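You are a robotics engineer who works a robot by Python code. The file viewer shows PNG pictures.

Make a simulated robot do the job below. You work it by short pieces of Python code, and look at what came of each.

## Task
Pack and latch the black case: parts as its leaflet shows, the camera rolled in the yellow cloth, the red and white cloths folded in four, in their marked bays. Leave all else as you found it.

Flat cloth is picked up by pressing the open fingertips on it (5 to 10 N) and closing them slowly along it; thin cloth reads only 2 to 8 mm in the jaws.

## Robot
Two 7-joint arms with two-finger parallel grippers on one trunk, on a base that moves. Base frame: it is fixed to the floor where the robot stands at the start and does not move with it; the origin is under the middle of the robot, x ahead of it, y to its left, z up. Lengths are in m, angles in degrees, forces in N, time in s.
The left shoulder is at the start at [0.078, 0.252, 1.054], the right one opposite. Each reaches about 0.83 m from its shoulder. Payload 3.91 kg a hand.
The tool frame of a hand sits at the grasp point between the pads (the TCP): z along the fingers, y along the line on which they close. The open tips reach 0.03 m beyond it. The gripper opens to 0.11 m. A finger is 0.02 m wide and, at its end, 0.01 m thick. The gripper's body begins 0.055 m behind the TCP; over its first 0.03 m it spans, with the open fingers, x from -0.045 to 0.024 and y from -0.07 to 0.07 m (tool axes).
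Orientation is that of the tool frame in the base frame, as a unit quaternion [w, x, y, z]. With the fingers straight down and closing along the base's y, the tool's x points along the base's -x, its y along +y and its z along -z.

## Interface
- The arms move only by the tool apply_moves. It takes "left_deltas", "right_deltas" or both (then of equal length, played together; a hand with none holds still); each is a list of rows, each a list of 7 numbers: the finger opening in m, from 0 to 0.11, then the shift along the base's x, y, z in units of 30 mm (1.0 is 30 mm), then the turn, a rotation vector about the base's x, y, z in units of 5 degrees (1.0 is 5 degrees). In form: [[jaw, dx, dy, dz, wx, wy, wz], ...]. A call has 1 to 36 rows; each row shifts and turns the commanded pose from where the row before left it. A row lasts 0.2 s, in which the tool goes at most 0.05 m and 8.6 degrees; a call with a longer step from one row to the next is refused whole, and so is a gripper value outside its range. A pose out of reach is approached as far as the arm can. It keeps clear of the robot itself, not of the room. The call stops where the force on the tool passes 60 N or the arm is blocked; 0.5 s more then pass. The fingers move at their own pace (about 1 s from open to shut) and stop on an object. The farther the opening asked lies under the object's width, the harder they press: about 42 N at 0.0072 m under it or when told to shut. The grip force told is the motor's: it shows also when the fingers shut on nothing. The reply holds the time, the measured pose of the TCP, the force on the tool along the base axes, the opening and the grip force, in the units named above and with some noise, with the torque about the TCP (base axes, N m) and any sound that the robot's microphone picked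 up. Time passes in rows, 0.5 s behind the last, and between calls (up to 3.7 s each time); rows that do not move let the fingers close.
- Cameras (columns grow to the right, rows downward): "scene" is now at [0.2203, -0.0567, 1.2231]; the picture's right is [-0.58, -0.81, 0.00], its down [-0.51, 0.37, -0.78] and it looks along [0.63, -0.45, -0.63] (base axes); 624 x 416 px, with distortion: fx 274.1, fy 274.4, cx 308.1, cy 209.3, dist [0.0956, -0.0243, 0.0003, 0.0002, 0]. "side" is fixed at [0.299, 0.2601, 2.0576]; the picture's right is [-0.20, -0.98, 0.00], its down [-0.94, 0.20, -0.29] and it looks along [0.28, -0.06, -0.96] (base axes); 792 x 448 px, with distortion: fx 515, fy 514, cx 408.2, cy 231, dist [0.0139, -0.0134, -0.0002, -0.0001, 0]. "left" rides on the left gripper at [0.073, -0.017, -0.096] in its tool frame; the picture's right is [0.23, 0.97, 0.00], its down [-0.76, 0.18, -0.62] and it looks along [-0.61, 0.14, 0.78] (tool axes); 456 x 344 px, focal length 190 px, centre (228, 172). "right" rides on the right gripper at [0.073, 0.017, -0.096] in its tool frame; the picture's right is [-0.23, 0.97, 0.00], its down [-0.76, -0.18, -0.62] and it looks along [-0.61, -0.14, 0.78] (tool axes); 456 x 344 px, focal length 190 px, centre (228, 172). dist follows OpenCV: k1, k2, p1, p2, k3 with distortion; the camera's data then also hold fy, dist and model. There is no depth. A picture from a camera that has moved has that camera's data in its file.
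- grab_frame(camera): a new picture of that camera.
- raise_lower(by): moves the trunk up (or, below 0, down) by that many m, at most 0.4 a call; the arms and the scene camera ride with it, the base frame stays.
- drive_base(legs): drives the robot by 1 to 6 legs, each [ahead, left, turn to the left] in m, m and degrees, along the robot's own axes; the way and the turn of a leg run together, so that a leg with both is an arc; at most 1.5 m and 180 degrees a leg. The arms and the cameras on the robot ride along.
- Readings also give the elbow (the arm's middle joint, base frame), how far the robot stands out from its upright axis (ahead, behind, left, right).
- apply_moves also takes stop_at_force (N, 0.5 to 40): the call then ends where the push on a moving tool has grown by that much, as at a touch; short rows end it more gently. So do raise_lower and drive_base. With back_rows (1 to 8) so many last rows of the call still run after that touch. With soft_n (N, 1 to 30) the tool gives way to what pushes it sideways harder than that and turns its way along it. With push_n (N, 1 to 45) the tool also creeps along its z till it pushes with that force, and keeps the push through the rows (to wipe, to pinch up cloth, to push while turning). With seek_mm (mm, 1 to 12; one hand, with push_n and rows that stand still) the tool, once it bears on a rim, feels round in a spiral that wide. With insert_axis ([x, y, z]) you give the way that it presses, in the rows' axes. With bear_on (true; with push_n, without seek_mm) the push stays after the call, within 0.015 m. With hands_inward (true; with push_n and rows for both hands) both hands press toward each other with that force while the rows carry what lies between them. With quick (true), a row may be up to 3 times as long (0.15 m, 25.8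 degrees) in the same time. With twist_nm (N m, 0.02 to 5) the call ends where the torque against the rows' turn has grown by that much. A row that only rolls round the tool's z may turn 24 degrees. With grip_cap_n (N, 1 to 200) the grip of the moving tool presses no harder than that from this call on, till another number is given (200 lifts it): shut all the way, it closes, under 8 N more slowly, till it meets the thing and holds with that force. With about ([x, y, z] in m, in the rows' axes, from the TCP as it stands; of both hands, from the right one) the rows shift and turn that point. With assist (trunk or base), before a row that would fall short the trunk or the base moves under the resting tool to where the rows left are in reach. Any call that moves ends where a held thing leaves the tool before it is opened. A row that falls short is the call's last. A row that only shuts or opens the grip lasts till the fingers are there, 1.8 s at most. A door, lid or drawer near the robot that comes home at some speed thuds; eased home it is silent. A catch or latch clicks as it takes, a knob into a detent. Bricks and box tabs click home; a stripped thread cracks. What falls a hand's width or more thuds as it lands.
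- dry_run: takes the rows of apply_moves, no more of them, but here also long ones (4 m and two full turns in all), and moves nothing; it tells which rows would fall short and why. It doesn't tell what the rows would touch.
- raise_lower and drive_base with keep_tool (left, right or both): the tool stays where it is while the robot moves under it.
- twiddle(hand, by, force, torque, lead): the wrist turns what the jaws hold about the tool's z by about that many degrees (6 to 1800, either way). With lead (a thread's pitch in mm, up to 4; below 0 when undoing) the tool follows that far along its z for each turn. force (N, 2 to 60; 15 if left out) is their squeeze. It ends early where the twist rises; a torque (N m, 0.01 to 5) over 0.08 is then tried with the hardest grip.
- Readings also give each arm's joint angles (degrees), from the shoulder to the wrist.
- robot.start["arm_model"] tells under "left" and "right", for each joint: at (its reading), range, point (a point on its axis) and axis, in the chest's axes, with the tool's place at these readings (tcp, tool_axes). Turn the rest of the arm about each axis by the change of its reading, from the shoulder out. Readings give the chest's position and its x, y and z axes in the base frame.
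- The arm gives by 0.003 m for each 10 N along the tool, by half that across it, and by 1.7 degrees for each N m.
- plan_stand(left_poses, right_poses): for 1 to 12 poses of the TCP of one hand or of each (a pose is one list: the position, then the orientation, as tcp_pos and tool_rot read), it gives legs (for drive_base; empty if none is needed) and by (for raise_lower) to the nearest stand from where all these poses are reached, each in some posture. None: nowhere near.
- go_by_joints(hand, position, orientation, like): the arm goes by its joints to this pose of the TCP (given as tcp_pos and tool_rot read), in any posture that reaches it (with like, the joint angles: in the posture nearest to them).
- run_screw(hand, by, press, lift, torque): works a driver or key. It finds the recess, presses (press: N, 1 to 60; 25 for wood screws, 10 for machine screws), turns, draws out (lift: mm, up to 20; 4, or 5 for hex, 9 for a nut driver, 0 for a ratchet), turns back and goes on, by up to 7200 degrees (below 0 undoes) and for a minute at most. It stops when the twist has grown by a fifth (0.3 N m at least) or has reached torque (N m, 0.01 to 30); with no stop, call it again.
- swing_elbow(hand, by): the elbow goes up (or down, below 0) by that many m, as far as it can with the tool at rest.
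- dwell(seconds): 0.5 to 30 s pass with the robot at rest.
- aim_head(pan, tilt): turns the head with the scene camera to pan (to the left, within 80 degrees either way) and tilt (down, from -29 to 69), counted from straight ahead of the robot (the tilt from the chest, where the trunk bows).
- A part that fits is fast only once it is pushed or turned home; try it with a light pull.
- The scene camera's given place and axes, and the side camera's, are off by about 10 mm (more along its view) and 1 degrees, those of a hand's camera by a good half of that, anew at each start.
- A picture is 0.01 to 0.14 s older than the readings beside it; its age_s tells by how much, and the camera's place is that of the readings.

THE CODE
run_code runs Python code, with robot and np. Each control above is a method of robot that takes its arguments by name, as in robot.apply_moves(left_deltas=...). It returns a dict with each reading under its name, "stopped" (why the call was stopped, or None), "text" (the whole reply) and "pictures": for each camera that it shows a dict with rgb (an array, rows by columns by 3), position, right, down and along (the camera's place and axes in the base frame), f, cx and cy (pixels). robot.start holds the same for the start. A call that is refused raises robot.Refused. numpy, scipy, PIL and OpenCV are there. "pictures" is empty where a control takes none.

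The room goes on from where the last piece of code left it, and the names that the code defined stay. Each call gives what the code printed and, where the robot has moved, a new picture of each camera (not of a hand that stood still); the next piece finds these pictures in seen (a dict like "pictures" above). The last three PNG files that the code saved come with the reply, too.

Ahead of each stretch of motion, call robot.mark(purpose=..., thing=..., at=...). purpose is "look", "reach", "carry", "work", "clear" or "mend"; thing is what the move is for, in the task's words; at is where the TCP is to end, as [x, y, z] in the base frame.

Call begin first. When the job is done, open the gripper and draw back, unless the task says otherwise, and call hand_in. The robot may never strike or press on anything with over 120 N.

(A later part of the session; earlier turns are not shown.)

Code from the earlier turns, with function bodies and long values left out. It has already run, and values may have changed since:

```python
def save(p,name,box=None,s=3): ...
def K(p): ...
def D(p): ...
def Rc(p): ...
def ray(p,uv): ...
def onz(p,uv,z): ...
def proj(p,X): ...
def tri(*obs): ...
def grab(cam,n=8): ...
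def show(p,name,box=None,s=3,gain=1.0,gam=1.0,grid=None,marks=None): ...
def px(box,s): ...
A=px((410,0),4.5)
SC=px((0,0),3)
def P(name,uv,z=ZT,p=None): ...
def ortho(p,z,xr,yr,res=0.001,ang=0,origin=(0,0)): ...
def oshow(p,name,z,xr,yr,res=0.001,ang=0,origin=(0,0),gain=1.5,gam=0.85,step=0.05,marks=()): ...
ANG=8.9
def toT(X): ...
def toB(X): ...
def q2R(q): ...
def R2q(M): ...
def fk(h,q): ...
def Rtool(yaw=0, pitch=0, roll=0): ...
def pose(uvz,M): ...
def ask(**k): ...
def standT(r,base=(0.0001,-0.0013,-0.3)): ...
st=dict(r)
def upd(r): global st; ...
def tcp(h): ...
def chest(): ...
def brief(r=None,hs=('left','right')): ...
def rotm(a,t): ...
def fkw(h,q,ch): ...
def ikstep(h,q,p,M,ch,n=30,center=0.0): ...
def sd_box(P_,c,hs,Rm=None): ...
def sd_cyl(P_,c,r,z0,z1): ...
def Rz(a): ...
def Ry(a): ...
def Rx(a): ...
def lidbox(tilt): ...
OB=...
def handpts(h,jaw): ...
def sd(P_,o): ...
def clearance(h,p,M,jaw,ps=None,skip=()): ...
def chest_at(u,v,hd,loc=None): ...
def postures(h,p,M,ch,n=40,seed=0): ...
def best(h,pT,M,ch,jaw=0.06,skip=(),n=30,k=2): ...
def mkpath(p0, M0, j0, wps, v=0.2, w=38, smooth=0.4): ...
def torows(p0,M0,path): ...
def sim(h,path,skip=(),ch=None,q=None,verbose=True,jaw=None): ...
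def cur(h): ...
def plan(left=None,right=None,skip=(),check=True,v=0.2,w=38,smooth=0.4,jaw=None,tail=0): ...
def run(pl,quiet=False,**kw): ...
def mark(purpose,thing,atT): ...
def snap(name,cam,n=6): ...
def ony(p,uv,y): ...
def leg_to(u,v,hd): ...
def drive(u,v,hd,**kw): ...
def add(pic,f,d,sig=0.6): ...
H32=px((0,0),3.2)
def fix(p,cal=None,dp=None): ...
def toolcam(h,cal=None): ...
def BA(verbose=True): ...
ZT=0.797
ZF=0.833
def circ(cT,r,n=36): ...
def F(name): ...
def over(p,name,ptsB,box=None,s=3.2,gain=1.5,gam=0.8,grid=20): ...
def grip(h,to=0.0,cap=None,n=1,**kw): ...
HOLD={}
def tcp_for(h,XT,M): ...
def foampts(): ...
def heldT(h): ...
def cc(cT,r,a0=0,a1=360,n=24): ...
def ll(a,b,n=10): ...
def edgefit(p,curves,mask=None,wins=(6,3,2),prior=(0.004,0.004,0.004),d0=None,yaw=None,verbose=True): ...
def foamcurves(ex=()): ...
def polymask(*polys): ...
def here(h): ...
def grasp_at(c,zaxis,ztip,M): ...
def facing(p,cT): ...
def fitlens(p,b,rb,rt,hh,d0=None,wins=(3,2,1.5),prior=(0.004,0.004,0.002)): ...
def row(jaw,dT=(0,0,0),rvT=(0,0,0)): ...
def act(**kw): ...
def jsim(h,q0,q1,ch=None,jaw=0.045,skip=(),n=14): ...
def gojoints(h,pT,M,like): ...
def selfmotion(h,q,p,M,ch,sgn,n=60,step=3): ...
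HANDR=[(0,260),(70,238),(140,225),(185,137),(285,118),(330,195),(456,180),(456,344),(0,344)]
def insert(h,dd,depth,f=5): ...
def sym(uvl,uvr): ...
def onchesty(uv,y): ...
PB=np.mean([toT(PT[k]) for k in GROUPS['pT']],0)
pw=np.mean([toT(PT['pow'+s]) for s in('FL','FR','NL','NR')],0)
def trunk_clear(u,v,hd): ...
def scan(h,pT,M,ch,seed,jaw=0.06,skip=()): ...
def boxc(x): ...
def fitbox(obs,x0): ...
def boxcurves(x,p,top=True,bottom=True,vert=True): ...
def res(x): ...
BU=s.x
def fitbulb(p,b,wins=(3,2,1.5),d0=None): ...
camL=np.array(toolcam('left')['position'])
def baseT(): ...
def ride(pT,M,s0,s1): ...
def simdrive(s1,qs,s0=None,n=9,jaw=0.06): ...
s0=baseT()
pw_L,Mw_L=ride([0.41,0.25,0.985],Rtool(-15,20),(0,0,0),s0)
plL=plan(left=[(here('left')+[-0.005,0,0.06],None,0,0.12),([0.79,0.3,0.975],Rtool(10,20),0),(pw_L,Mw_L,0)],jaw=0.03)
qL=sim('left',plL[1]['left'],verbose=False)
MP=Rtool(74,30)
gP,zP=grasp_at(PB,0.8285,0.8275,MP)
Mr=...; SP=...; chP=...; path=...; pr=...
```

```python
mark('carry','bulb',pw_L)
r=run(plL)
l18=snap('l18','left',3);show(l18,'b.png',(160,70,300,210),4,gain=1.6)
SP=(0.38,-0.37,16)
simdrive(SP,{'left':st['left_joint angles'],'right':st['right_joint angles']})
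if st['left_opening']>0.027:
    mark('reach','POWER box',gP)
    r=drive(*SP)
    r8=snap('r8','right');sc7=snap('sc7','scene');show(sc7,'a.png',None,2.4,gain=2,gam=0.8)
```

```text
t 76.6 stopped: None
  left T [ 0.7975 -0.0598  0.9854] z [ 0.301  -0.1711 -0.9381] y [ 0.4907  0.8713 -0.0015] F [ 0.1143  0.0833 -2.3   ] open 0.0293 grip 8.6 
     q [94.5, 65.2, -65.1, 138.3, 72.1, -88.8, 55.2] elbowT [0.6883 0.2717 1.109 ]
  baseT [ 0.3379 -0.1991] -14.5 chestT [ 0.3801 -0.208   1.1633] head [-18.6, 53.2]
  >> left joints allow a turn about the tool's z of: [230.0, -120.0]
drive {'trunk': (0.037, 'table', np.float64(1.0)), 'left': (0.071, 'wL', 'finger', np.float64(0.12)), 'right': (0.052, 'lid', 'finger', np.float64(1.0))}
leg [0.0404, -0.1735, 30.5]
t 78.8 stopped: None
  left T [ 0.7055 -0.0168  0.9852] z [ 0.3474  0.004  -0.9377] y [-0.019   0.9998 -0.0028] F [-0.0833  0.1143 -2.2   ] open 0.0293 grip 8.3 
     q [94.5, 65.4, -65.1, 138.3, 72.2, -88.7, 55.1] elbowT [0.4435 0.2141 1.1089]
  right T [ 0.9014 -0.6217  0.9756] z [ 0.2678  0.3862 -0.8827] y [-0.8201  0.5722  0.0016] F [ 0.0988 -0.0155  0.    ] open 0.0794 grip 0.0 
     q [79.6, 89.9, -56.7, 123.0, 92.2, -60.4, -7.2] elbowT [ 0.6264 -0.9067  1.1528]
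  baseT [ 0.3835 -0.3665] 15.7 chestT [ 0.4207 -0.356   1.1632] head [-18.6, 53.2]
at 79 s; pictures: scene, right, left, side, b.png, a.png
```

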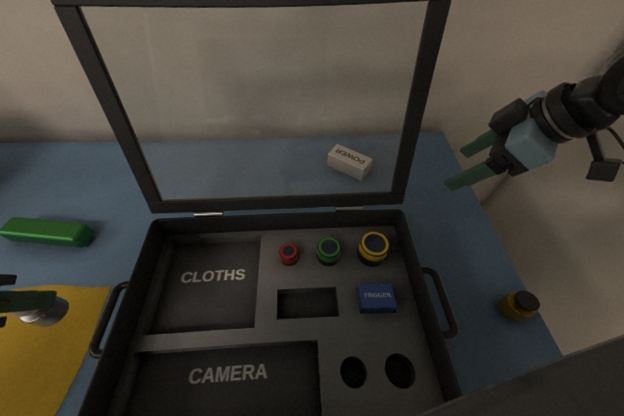

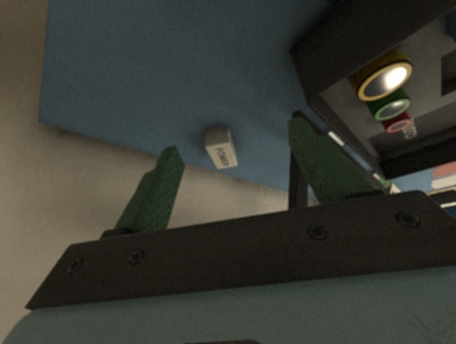

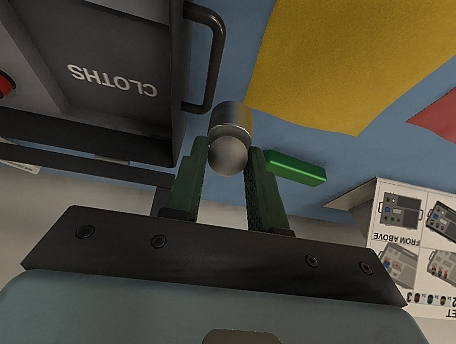

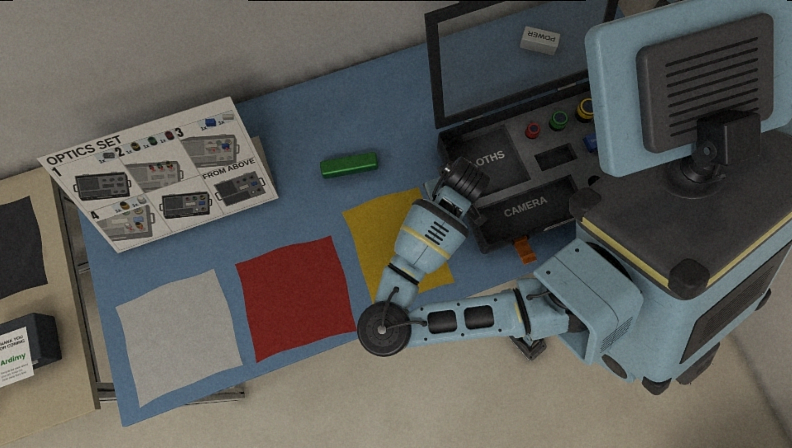

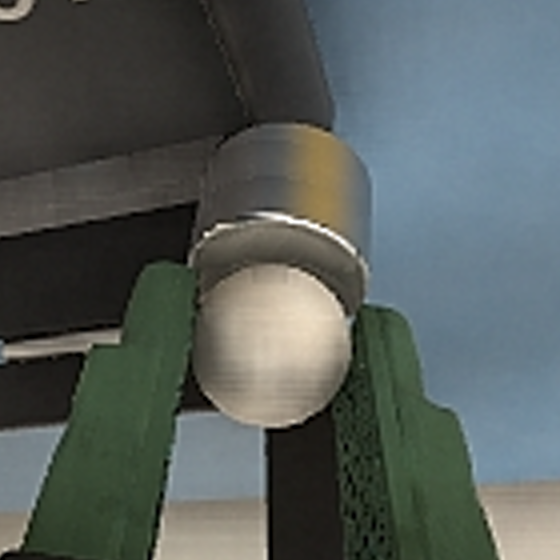

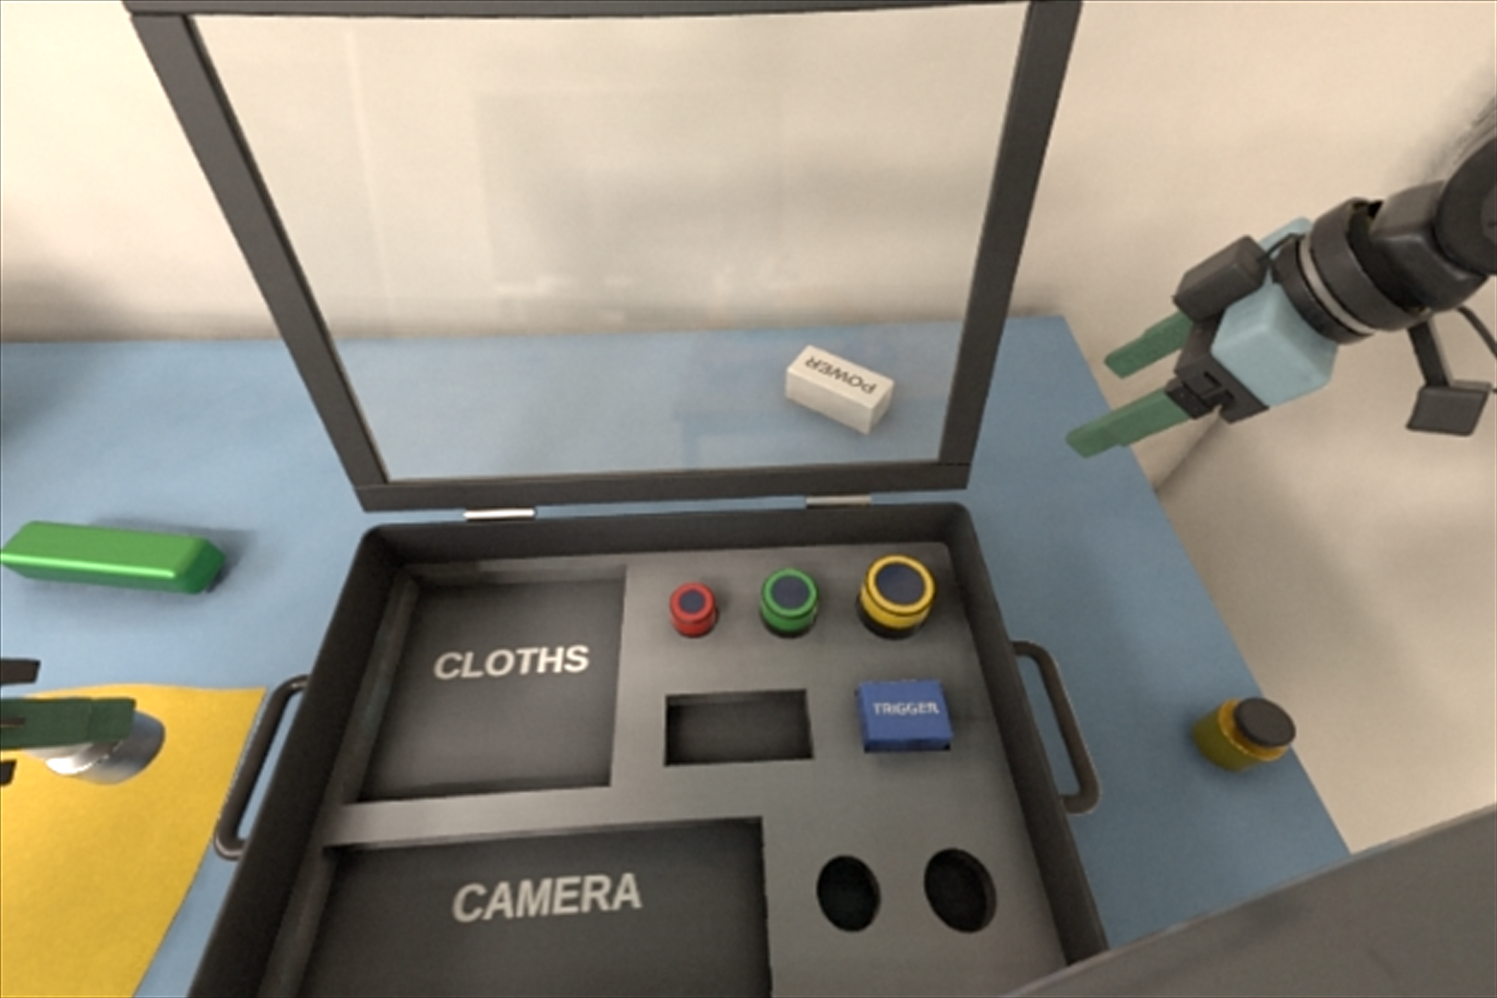

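```python
S24=px((0,0),2.4)
PBx=fitbox([(F('sc7'),S24,dict(tFL=(811,345),tFR=(894,383),tNL=(786,369),tNR=(872,409),bNL=(787,397),bNR=(867,434),bFR=(889,410))),
 (F('side0'),A,dict(tFL=(520,117),tFR=(677,152),tNL=(503,177),tNR=(664,212),bNL=(495,213),bNR=(646,249))),
 (F('sc4'),px((0,0),2.5),dict(tFL=(590,331),tFR=(685,334),tNL=(582,358),tNR=(682,364),bNL=(588,388),bNR=(683,392)))],[PB[0],PB[1],-36.2,0.099,0.045,0.0375])
p=F('r8');e,q=edgefit(p,boxcurves(PBx,p),wins=(5,3,2),yaw=toB([PBx[0],PBx[1],ZT]));over(p,'a.png',q,(180,100,320,200),8,gain=2.5,grid=10)
# lid corners
for nm,o in {'TL':[(F('side0'),A(65,62)),(F('sc7'),S24(125,3))],'BL':[(F('side0'),A(117,581)),(F('sc7'),S24(365,512))],'BR':[(F('side0'),A(859,327)),(F('sc7'),S24(968,488))],'inTL':[(F('side0'),A(126,104)),(F('sc7'),S24(200,16))]}.items():
    X,ee=tri(*o);print(nm,toT(X),ee)
def onv(p,uv,v):
    o,d=ray(p,uv);o=toT(o);d=toT(d);return o+d*(v-o[1])/d[1]
print('TR',onv(F('sc7'),S24(1081,3),-0.531))
```

```text
[  1.0754  -0.4655 -37.0017   0.0988   0.0442   0.0379] rms 0.43
edgefit d(mm) [-10.3  -2.6   9.4] yaw -0.5 n 79 med err 0.25 sd [1.7 1.6 1.3 0.4]
TL [ 0.9938 -0.0724  1.1748] [0.0086, 0.0086]
BL [ 0.8882 -0.0732  0.8891] [0.0004, 0.0004]
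BR [ 0.8837 -0.5297  0.8948] [0.0005, 0.0005]
inTL [ 0.9808 -0.1012  1.1656] [0.0023, 0.0023]
TR [ 0.9794 -0.531   1.1668]
at 79 s; pictures: a.png
```

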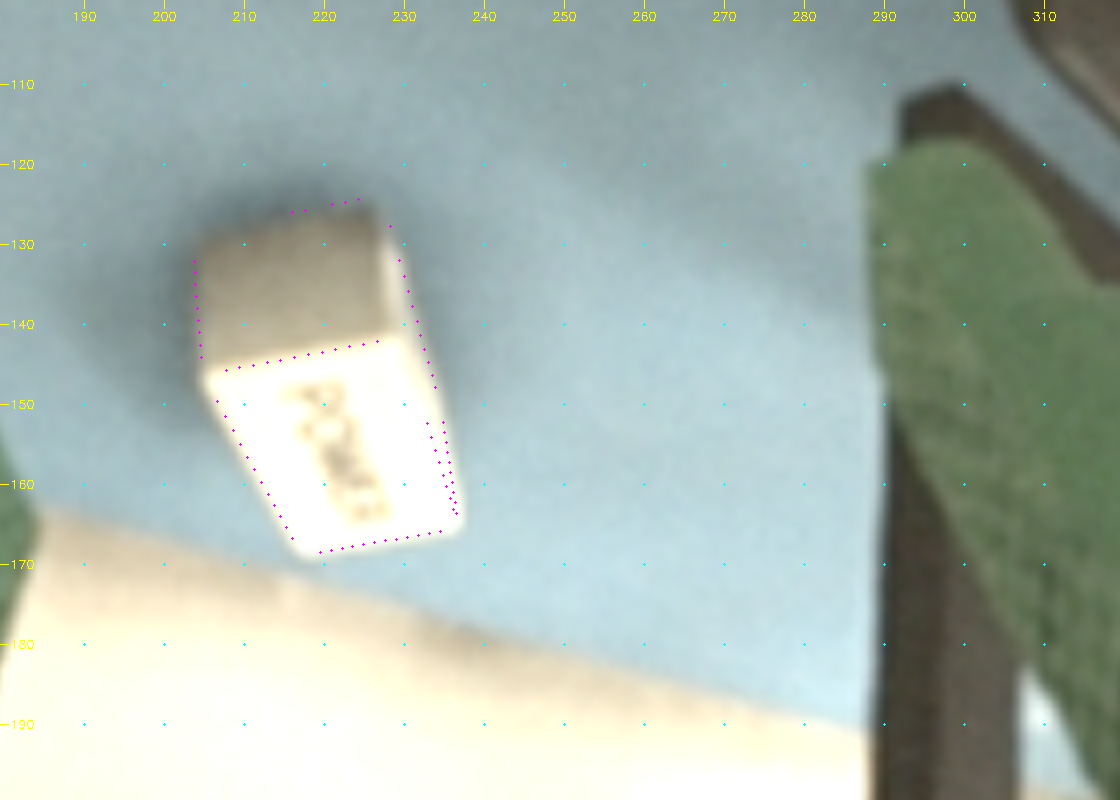

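```python
e,q=edgefit(p,boxcurves(PBx,p),wins=(5,3,2),yaw=toB([PBx[0],PBx[1],ZT]),prior=(0.004,0.004,0.0003))
gP,zP=grasp_at(PBx,0.8285,0.8275,MP);gP=gP+[-0.002,0.005,0]
pl=plan(right=[([0.99,-0.635,0.945],Rtool(68,30),0.085),([1.06,-0.575,0.915],MP,0.085),(gP+[-0.002,-0.012,0.035],MP,0.085,0.13),(gP,MP,0.085,0.08)],skip=('pow',),v=0.15)
```

```text
edgefit d(mm) [-10.3  -2.5   9.3] yaw -0.5 n 79 med err 0.25 sd [1.7 1.6 1.3 0.4]
right rows 15 ikerr 0.0000 margin 23 q [ 85.  44. -62.  71.  87. -65. -40.] elbow [ 0.79 -0.73  1.04] 
   clear [(0.026, 'lid', 'fore', 13), (0.027, 'table', 'finger', 14), (0.041, 'lid', 'hand', 9), (0.05, 'lid', 'finger', 0), (0.066, 'wallR', 'upper', 0)]
dry: every row is in reach
at 79 s; pictures: scene, side
```

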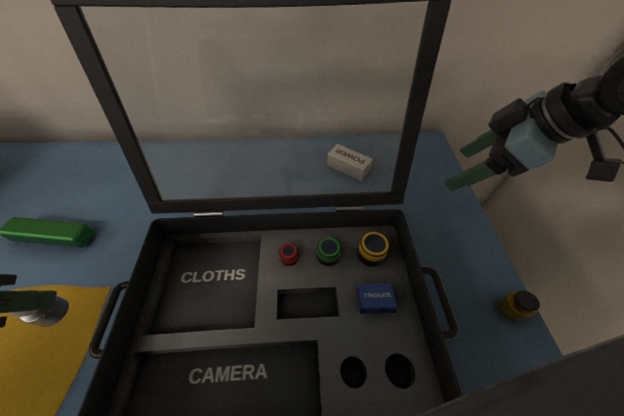

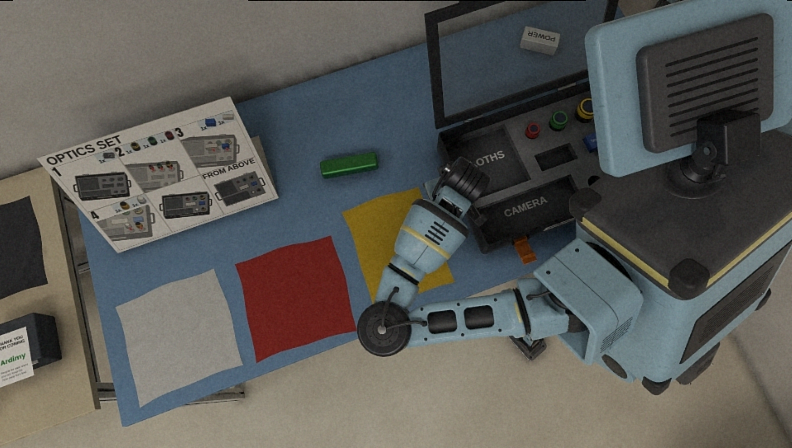

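```python
pl=plan(right=[([0.99,-0.635,0.945],Rtool(68,30),0.085),([1.055,-0.575,0.918],MP,0.085),(gP+[-0.003,-0.035,0.045],MP,0.085,0.13)],skip=('pow',),v=0.15,check=False)
r=run(pl)
r9=snap('r9','right');sc8=snap('sc8','scene');show(sc8,'b.png',(300,0,624,260),4,gain=2,gam=0.8)
p=F('r9');e,q=edgefit(p,boxcurves(PBx,p),wins=(8,4,2),yaw=toB([PBx[0],PBx[1],ZT]),d0=[-0.002,0.005,-0.002]);over(p,'a.png',q,(150,30,330,200),6,gain=2,grid=10)
```

```text
t 81.5 stopped: None
  right T [ 1.0675 -0.5097  0.8977] z [ 0.1393  0.4774 -0.8676] y [-0.9595  0.2816  0.001 ] F [0.0309 0.1976 0.1   ] open 0.0834 grip 0.0 
     q [87.0, 49.3, -60.0, 75.9, 89.2, -69.4, -39.5] elbowT [ 0.7785 -0.7625  1.0561]
  baseT [ 0.3838 -0.3669] 15.7 chestT [ 0.4213 -0.3572  1.1624] head [-18.6, 53.2]
  >> right joints allow a turn about the tool's z of: [210.0, -130.0]
edgefit d(mm) [-4.8  3.6  1.8] yaw 0.1 n 81 med err 0.25 sd [0.1 0.3 0.3 0.2]
at 81 s; pictures: scene, right, side, b.png, a.png
```

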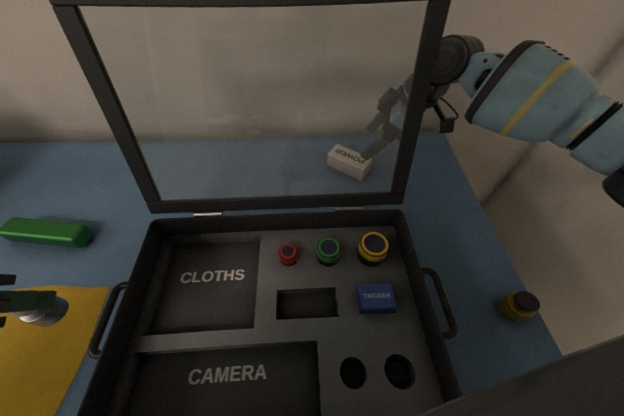

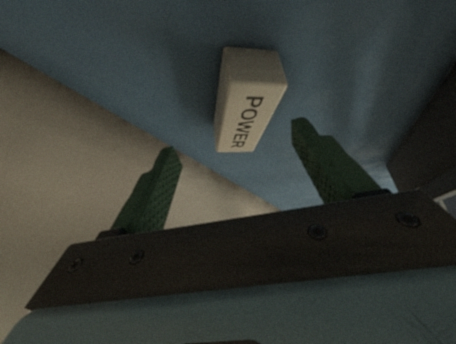

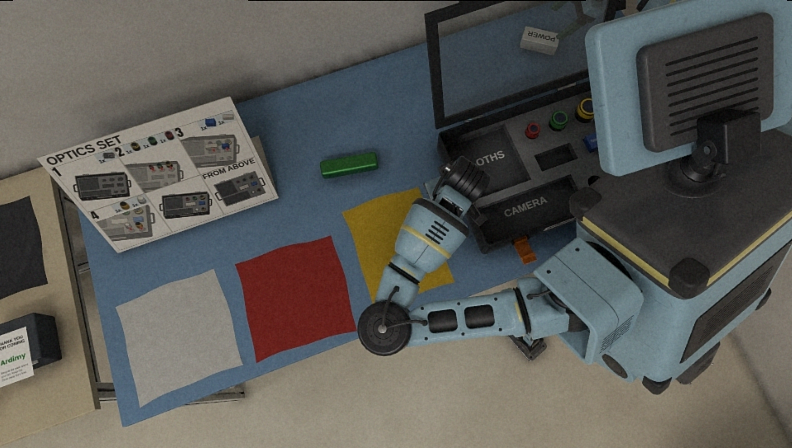

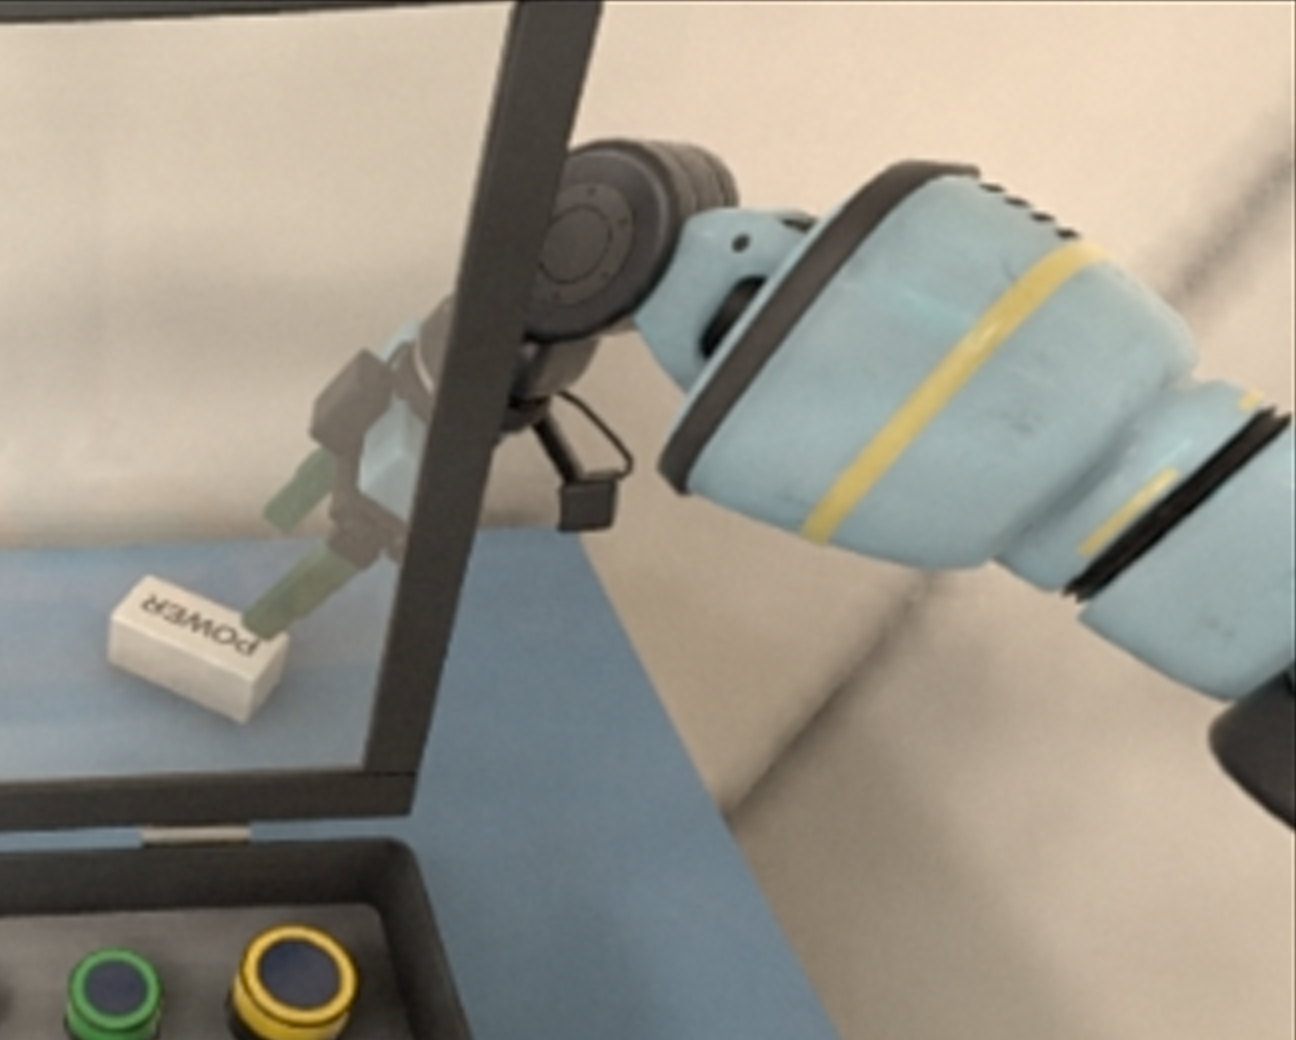

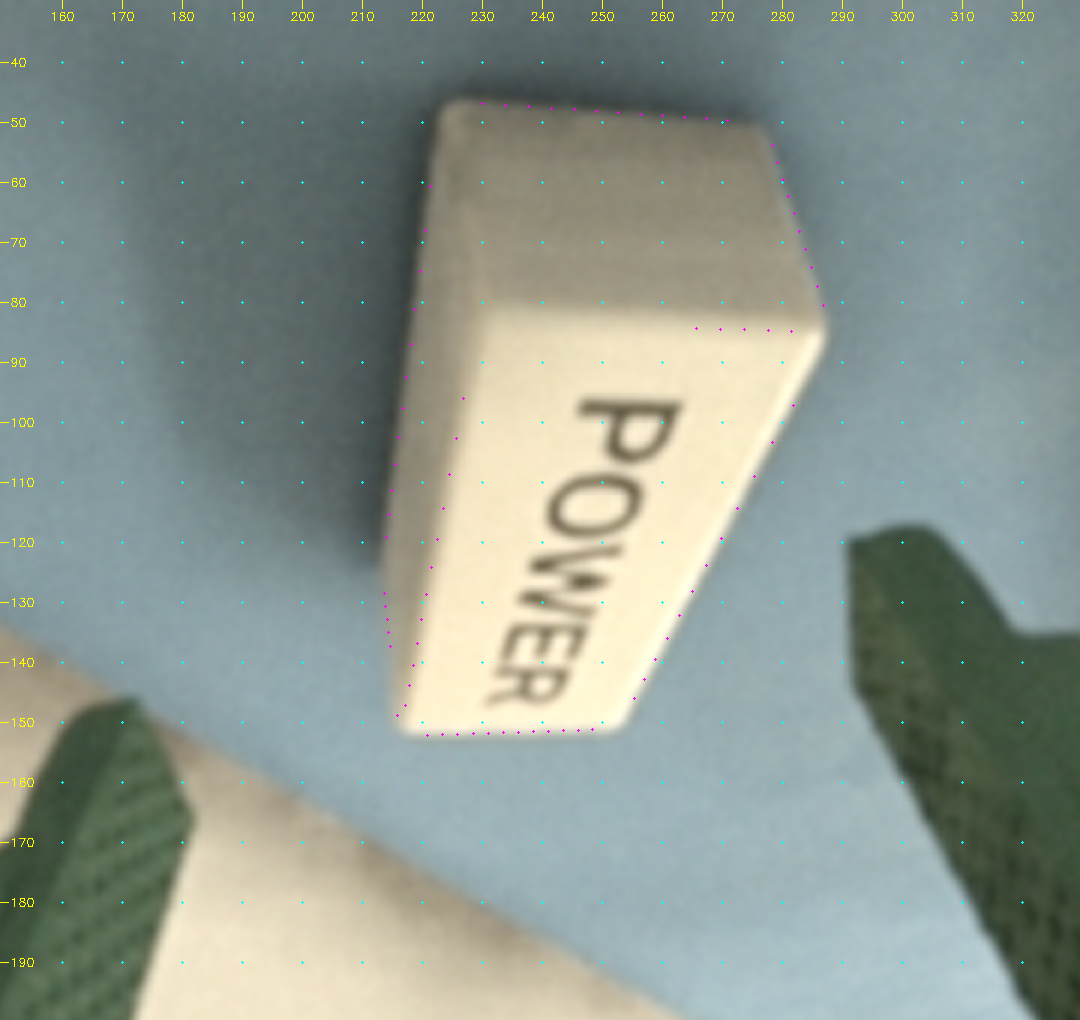

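```python
cP=np.array([PBx[0]-0.0035,PBx[1]+0.005,0]);gP,zP=grasp_at(cP,0.830,0.8255,MP)
mark('reach','POWER box',gP)
pl=plan(right=[(gP+[-0.003,-0.012,0.022],MP,0.078,0.1),(gP,MP,0.072,0.06)],skip=('pow',),smooth=0.3)
r=run(pl)
r=grip('right',0.0,30,n=2)
r10=snap('r10','right');p=F('r10');sc9=snap('sc9','scene',3);show(sc9,'b.png',(300,0,624,260),3,gain=2,gam=0.8)
x2=PBx.copy();x2[:2]=cP[:2];x2[2]=-16
over(p,'a.png',np.vstack([c[0] for c in boxcurves(x2,p)]),(150,30,330,230),5,gain=2,grid=10)
```

```text
right rows 6 ikerr 0.0000 margin 46 q [ 85.  43. -62.  72.  86. -65. -40.] elbow [ 0.79 -0.73  1.03] 
   clear [(0.024, 'lid', 'fore', 5), (0.025, 'table', 'finger', 5), (0.082, 'wallB', 'hand', 4), (0.106, 'wB', 'hand', 5)]
dry: every row is in reach
t 83.1 stopped: None
  right T [ 1.0689 -0.4731  0.8508] z [ 0.1344  0.4796 -0.8672] y [-0.961   0.2765  0.004 ] F [-0.0833  0.1143  0.    ] open 0.0722 grip 0.1 
     q [84.2, 43.3, -61.3, 71.5, 85.9, -65.1, -39.7] elbowT [ 0.786  -0.7334  1.033 ]
  baseT [ 0.3838 -0.3669] 15.7 chestT [ 0.4213 -0.3573  1.1624] head [-18.6, 53.2]
  >> right joints allow a turn about the tool's z of: [210.0, -130.0]
t 84.8 stopped: None
  right T [ 1.0692 -0.4733  0.852 ] z [ 0.141   0.4796 -0.8661] y [-0.9609  0.277  -0.0031] F [-0.488  -0.5309  2.6   ] open 0.0459 grip 26.9 
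     q [85.2, 43.8, -63.2, 71.8, 86.9, -64.0, -39.5] elbowT [ 0.7867 -0.7356  1.0369]
  baseT [ 0.3838 -0.3669] 15.7 chestT [ 0.4211 -0.3572  1.1624] head [-18.6, 53.2]
  >> right joints allow a turn about the tool's z of: [210.0, -130.0]
at 85 s; pictures: scene, right, side, b.png, a.png
```

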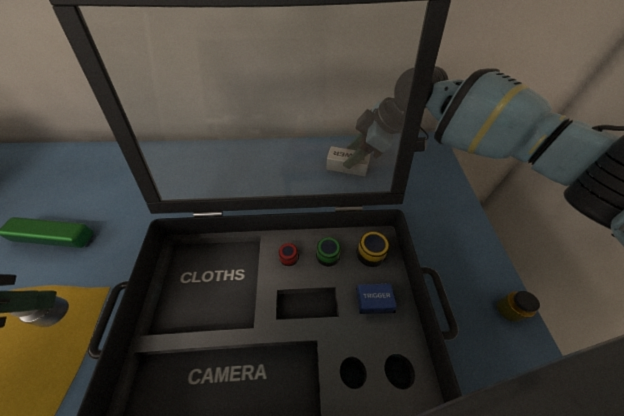

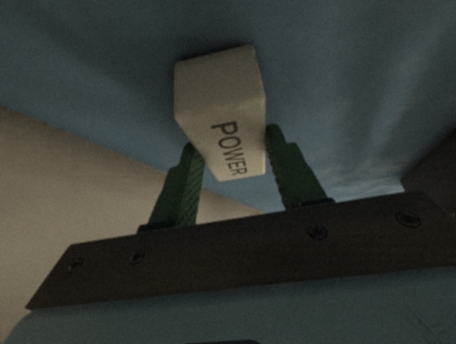

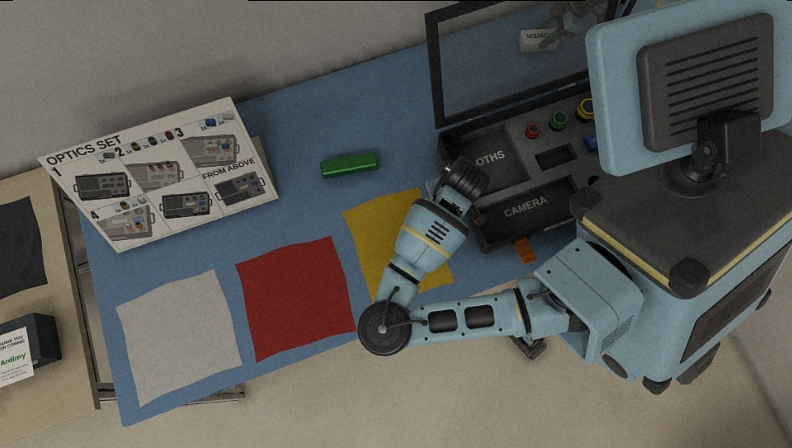

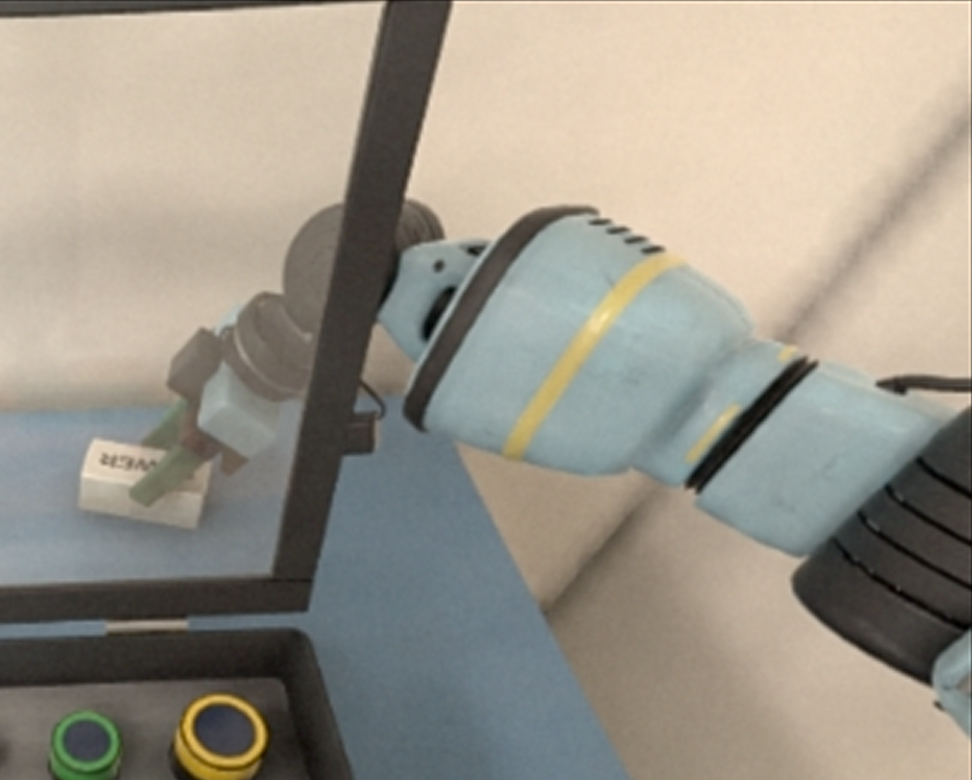

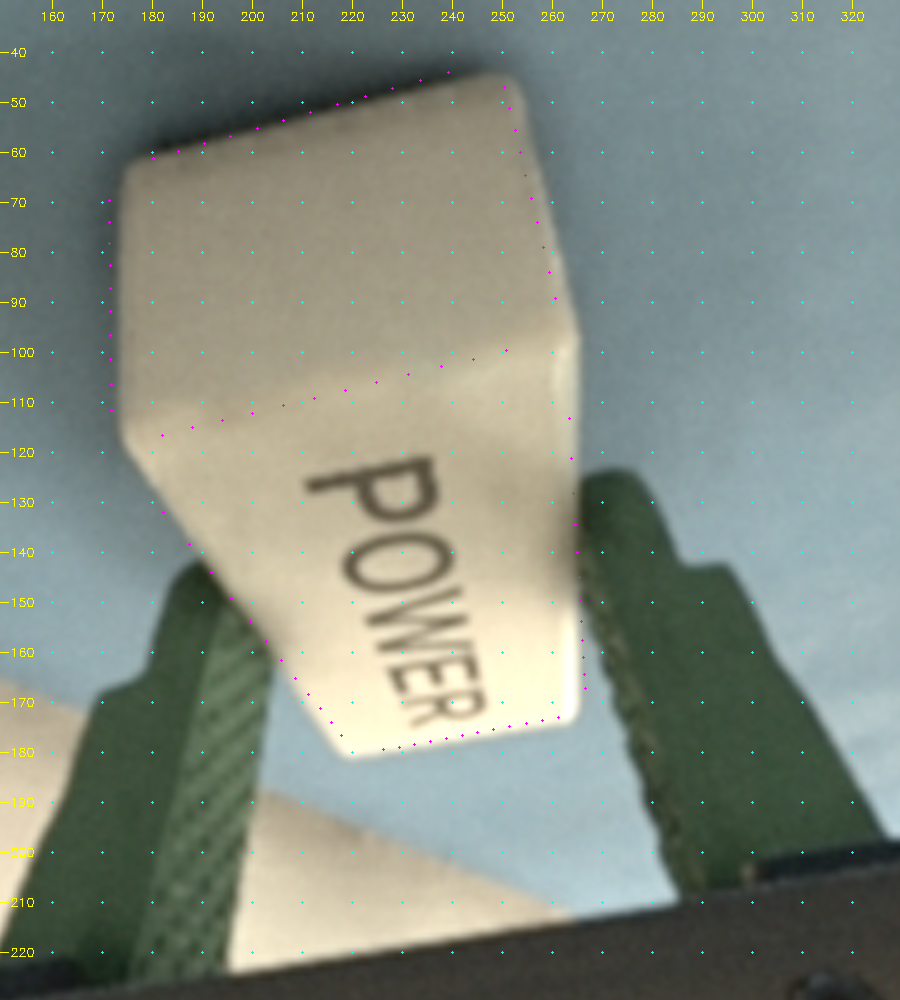

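```python
x2[4]=0.045;e,q=edgefit(p,boxcurves(x2,p),wins=(3,2),yaw=toB([x2[0],x2[1],ZT]),prior=(0.003,0.003,0.001))
pp,M=tcp('right');HOLD['right']=M.T@(toB(np.array([x2[0],x2[1],ZT])+e[:3])-pp);print(HOLD['right'])
OB.pop('pow')
SI=(0.22,-0.30,0);s0=baseT()
MPh=Rtool(90,30)
plO=plan(right=[(here('right')+[0,-0.008,0.04],None,0,0.1),([1.06,-0.59,0.935],MP,0),([0.99,-0.655,0.96],Rtool(76,30),0),([0.87,-0.645,0.975],Rtool(88,30),0)],jaw=0.046,v=0.17)
qR=sim('right',plO[1]['right'],verbose=False)
simdrive(SI,{'left':st['left_joint angles'],'right':qR})
pr,Mr=ride([0.87,-0.645,0.975],Rtool(88,30),s0,SI);print(pr,ride(here('left'),cur('left')[1],s0,SI)[0])
tP=tcp_for('right',[pw[0]-0.001,pw[1]+0.005,ZF+0.014],MPh)
path=mkpath(toB(pr),Mr,0,[([0.72,-0.5,0.97],MPh,0),(tP+[0,-0.005,0.04],MPh,0),(tP,MPh,0,0.1),(tP-[0,0,0.037],MPh,0,0.1)])
q=sim('right',path,ch=chest_at(*SI),q=qR,jaw=0.046)
```

```text
edgefit d(mm) [0.6 0.4 0.1] yaw -2.0 n 72 med err 0.39 sd [0.1 0.2 0.2 0.1]
[0.0157 0.0008 0.0544]
right rows 15 ikerr 0.0000 margin 27 q [ 77.  93. -56. 117. 114. -67. -54.] elbow [ 0.61 -0.91  1.16] 
   clear [(0.025, 'lid', 'fore', 0), (0.029, 'table', 'finger', 0), (0.038, 'lid', 'hand', 4), (0.058, 'wallR', 'upper', 14), (0.082, 'wallB', 'hand', 0)]
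dry: every row is in reach
drive {'trunk': (0.035, 'table', np.float64(0.0)), 'left': (0.072, 'wL', 'finger', np.float64(0.25)), 'right': (0.059, 'wallR', 'upper', np.float64(0.25))}
[ 0.6128 -0.6993  0.975 ] [ 0.6246 -0.051   0.9851]
right rows 16 ikerr 0.0000 margin 27 q [ 85.  31. -69.  95.  81. -70. -34.] elbow [ 0.54 -0.7   1.01] 
   clear [(0.002, 'foam', 'finger', 15), (0.029, 'wR', 'hand', 15), (0.031, 'Gin', 'finger', 15), (0.038, 'Rin', 'finger', 14), (0.057, 'wR', 'finger', 5)]
at 85 s; pictures: scene, side
```

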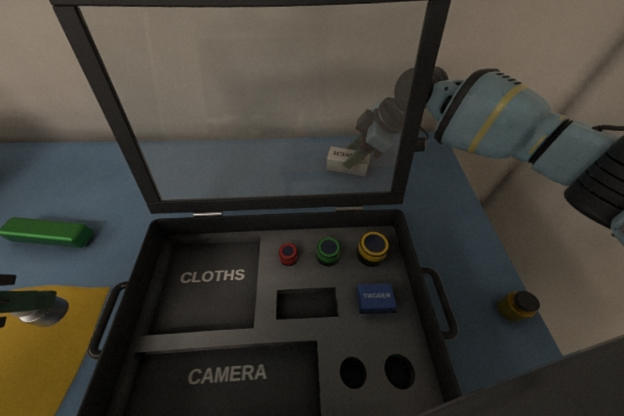

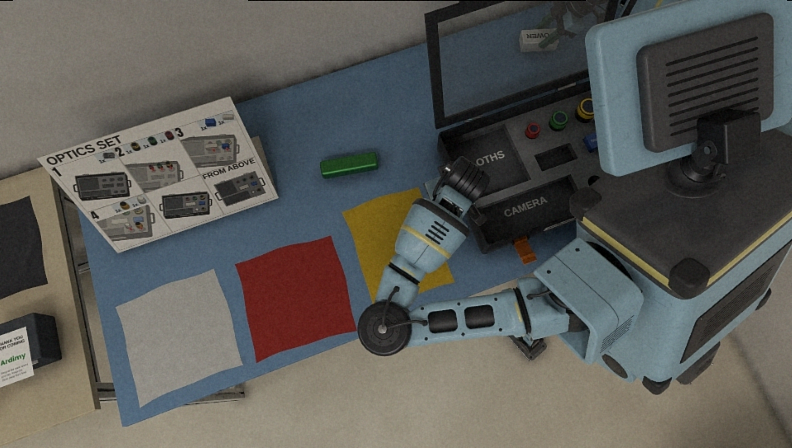

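```python
mark('carry','POWER box',tP-[0,0,0.036])
plO=plan(right=[(here('right')+[0,-0.008,0.04],None,0,0.1),([1.06,-0.59,0.935],MP,0),([0.99,-0.65,0.96],Rtool(78,30),0),([0.91,-0.645,0.975],Rtool(90,30),0)],jaw=0.046,v=0.17,check=False)
r=run(plO)
if st['right_opening']>0.04 and not r['stopped']:
    r=drive(*SI)
    pl=plan(right=[([0.715,-0.52,0.97],MPh,0),(tP+[0,-0.005,0.04],MPh,0),(tP,MPh,0,0.1)],jaw=0.046)
```

```text
t 87.8 stopped: None
  right T [ 0.9106 -0.6456  0.9746] z [ 0.0039  0.5037 -0.8639] y [-1.      0.0022 -0.0033] F [-0.0833  0.1143 -1.6   ] open 0.0458 grip 26.9 
     q [77.1, 85.6, -52.6, 107.2, 112.2, -72.8, -57.3] elbowT [ 0.6447 -0.8986  1.138 ]
  baseT [ 0.3838 -0.3669] 15.7 chestT [ 0.4215 -0.3573  1.1624] head [-18.6, 53.2]
  >> right joints allow a turn about the tool's z of: [230.0, -110.0]
leg [-0.1536, 0.0889, -15.7]
t 89.7 stopped: None
  left T [ 0.6259 -0.0513  0.9854] z [ 0.3353 -0.0899 -0.9378] y [ 0.2526  0.9676 -0.0024] F [-0.4785  0.1762 -2.5   ] open 0.0293 grip 8.9 
     q [94.5, 65.4, -65.0, 138.4, 72.2, -88.7, 55.1] elbowT [0.4366 0.2423 1.109 ]
  right T [ 0.652  -0.711   0.9753] z [ 0.1397  0.4836 -0.864 ] y [-0.9617  0.274  -0.0022] F [-0.494   0.0774 -1.7   ] open 0.0458 grip 27.4 
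     q [77.2, 85.6, -52.6, 107.2, 112.2, -72.8, -57.3] elbowT [ 0.3273 -0.8832  1.1381]
  baseT [ 0.2176 -0.2983] -0.2 chestT [ 0.2595 -0.3007  1.1629] head [-18.6, 53.2]
right rows 14 ikerr 0.0000 margin 33 q [ 88.  31. -68.  96.  83. -74. -32.] elbow [ 0.55 -0.7   1.03] 
   clear [(0.039, 'foam', 'finger', 13), (0.043, 'Gin', 'finger', 13), (0.045, 'Rin', 'finger', 13), (0.056, 'wR', 'finger', 5), (0.056, 'wR', 'hand', 13)]
dry: every row is in reach
at 90 s; pictures: scene, right, left, side
```

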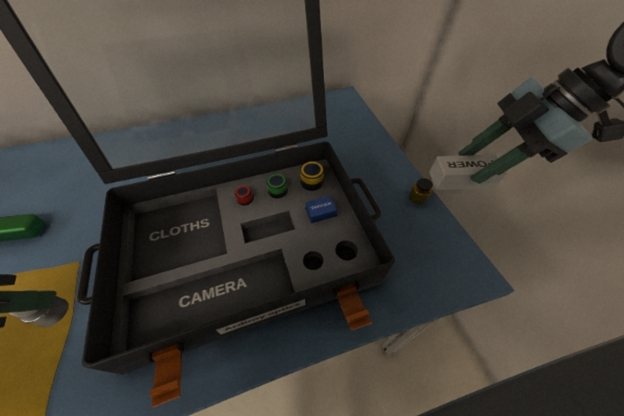

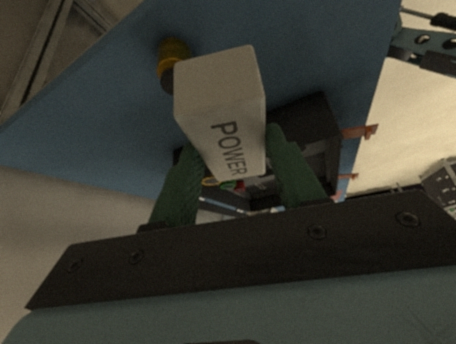

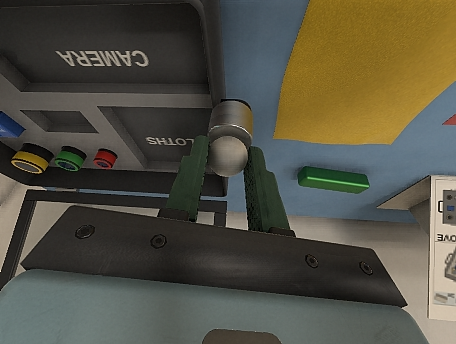

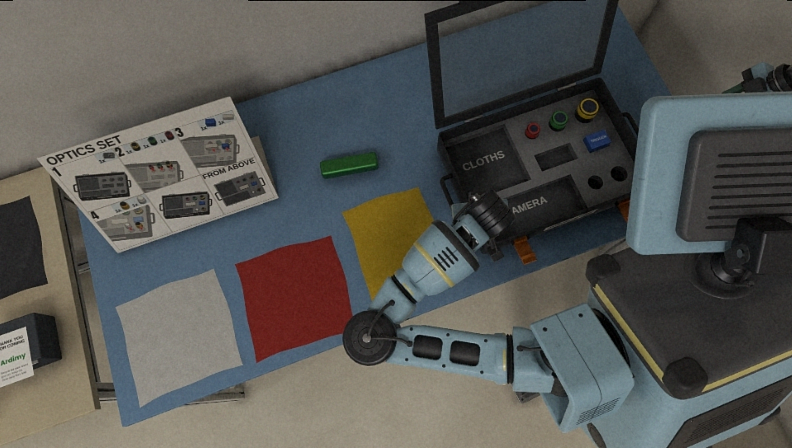

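```python
r=run(pl)
r11=snap('r11','right');p=F('r11');Lb=heldT('right');sc10=snap('sc10','scene');side3=snap('side3','side')
d,qa=edgefit(p,foamcurves(('hY','hG','hR','trig')),polymask(HANDR,[(170,60),(254,39),(270,95),(268,178),(215,185),(170,120)]),wins=(8,4,2),yaw=toB(pw))
xb=[Lb[0],Lb[1],-2,0.0988,0.045,0.0379,Lb[2]]
e,qb=edgefit(p,boxcurves(xb,p),wins=(3,2,1.5),yaw=toB(Lb))
over(p,'a.png',np.vstack([qa,qb]),(60,0,420,240),4,gain=2.2)
print('slot-box',(pw+d[:3])-(Lb+e[:3]),'yaw slot',d[3]*1000,'box',-2+e[3]*1000)
over(F('sc10'),'b.png',np.vstack([c[0] for c in boxcurves([Lb[0]+e[0]-d[0],Lb[1]+e[1]-d[1],-2+e[3]*1000,0.0988,0.045,0.0379,Lb[2]+e[2]-d[2]],F('sc10'))]+[c[0] for c in foamcurves(('hY','hG','hR','trig'))]),(215,170,365,280),9,gain=2.2,grid=10)
```

```text
t 92.7 stopped: None
  right T [ 0.7291 -0.3558  0.9006] z [ 0.0037  0.4973 -0.8675] y [-1.     -0.0016 -0.0052] F [-0.2131 -0.0679 -2.1   ] open 0.0458 grip 26.1 
     q [86.5, 30.2, -66.2, 96.6, 81.6, -74.7, -31.8] elbowT [ 0.5477 -0.6971  1.022 ]
  baseT [ 0.2172 -0.298 ] -0.2 chestT [ 0.2599 -0.3008  1.1634] head [-18.6, 53.2]
  >> right joints allow a turn about the tool's z of: [220.0, -140.0]
edgefit d(mm) [0.  3.2 1.3] yaw 0.6 n 10 med err 0.20 sd [4.  2.8 4.6 0.6]
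edgefit d(mm) [-0.1  0.1 -0.2] yaw 0.0 n 59 med err 0.36 sd [0.2 0.2 0.4 0.3]
slot-box [ 0.0008 -0.0014 -0.0109] yaw slot 0.5947845961734239 box -1.9938622187269908
at 93 s; pictures: scene, right, side, a.png, b.png
```

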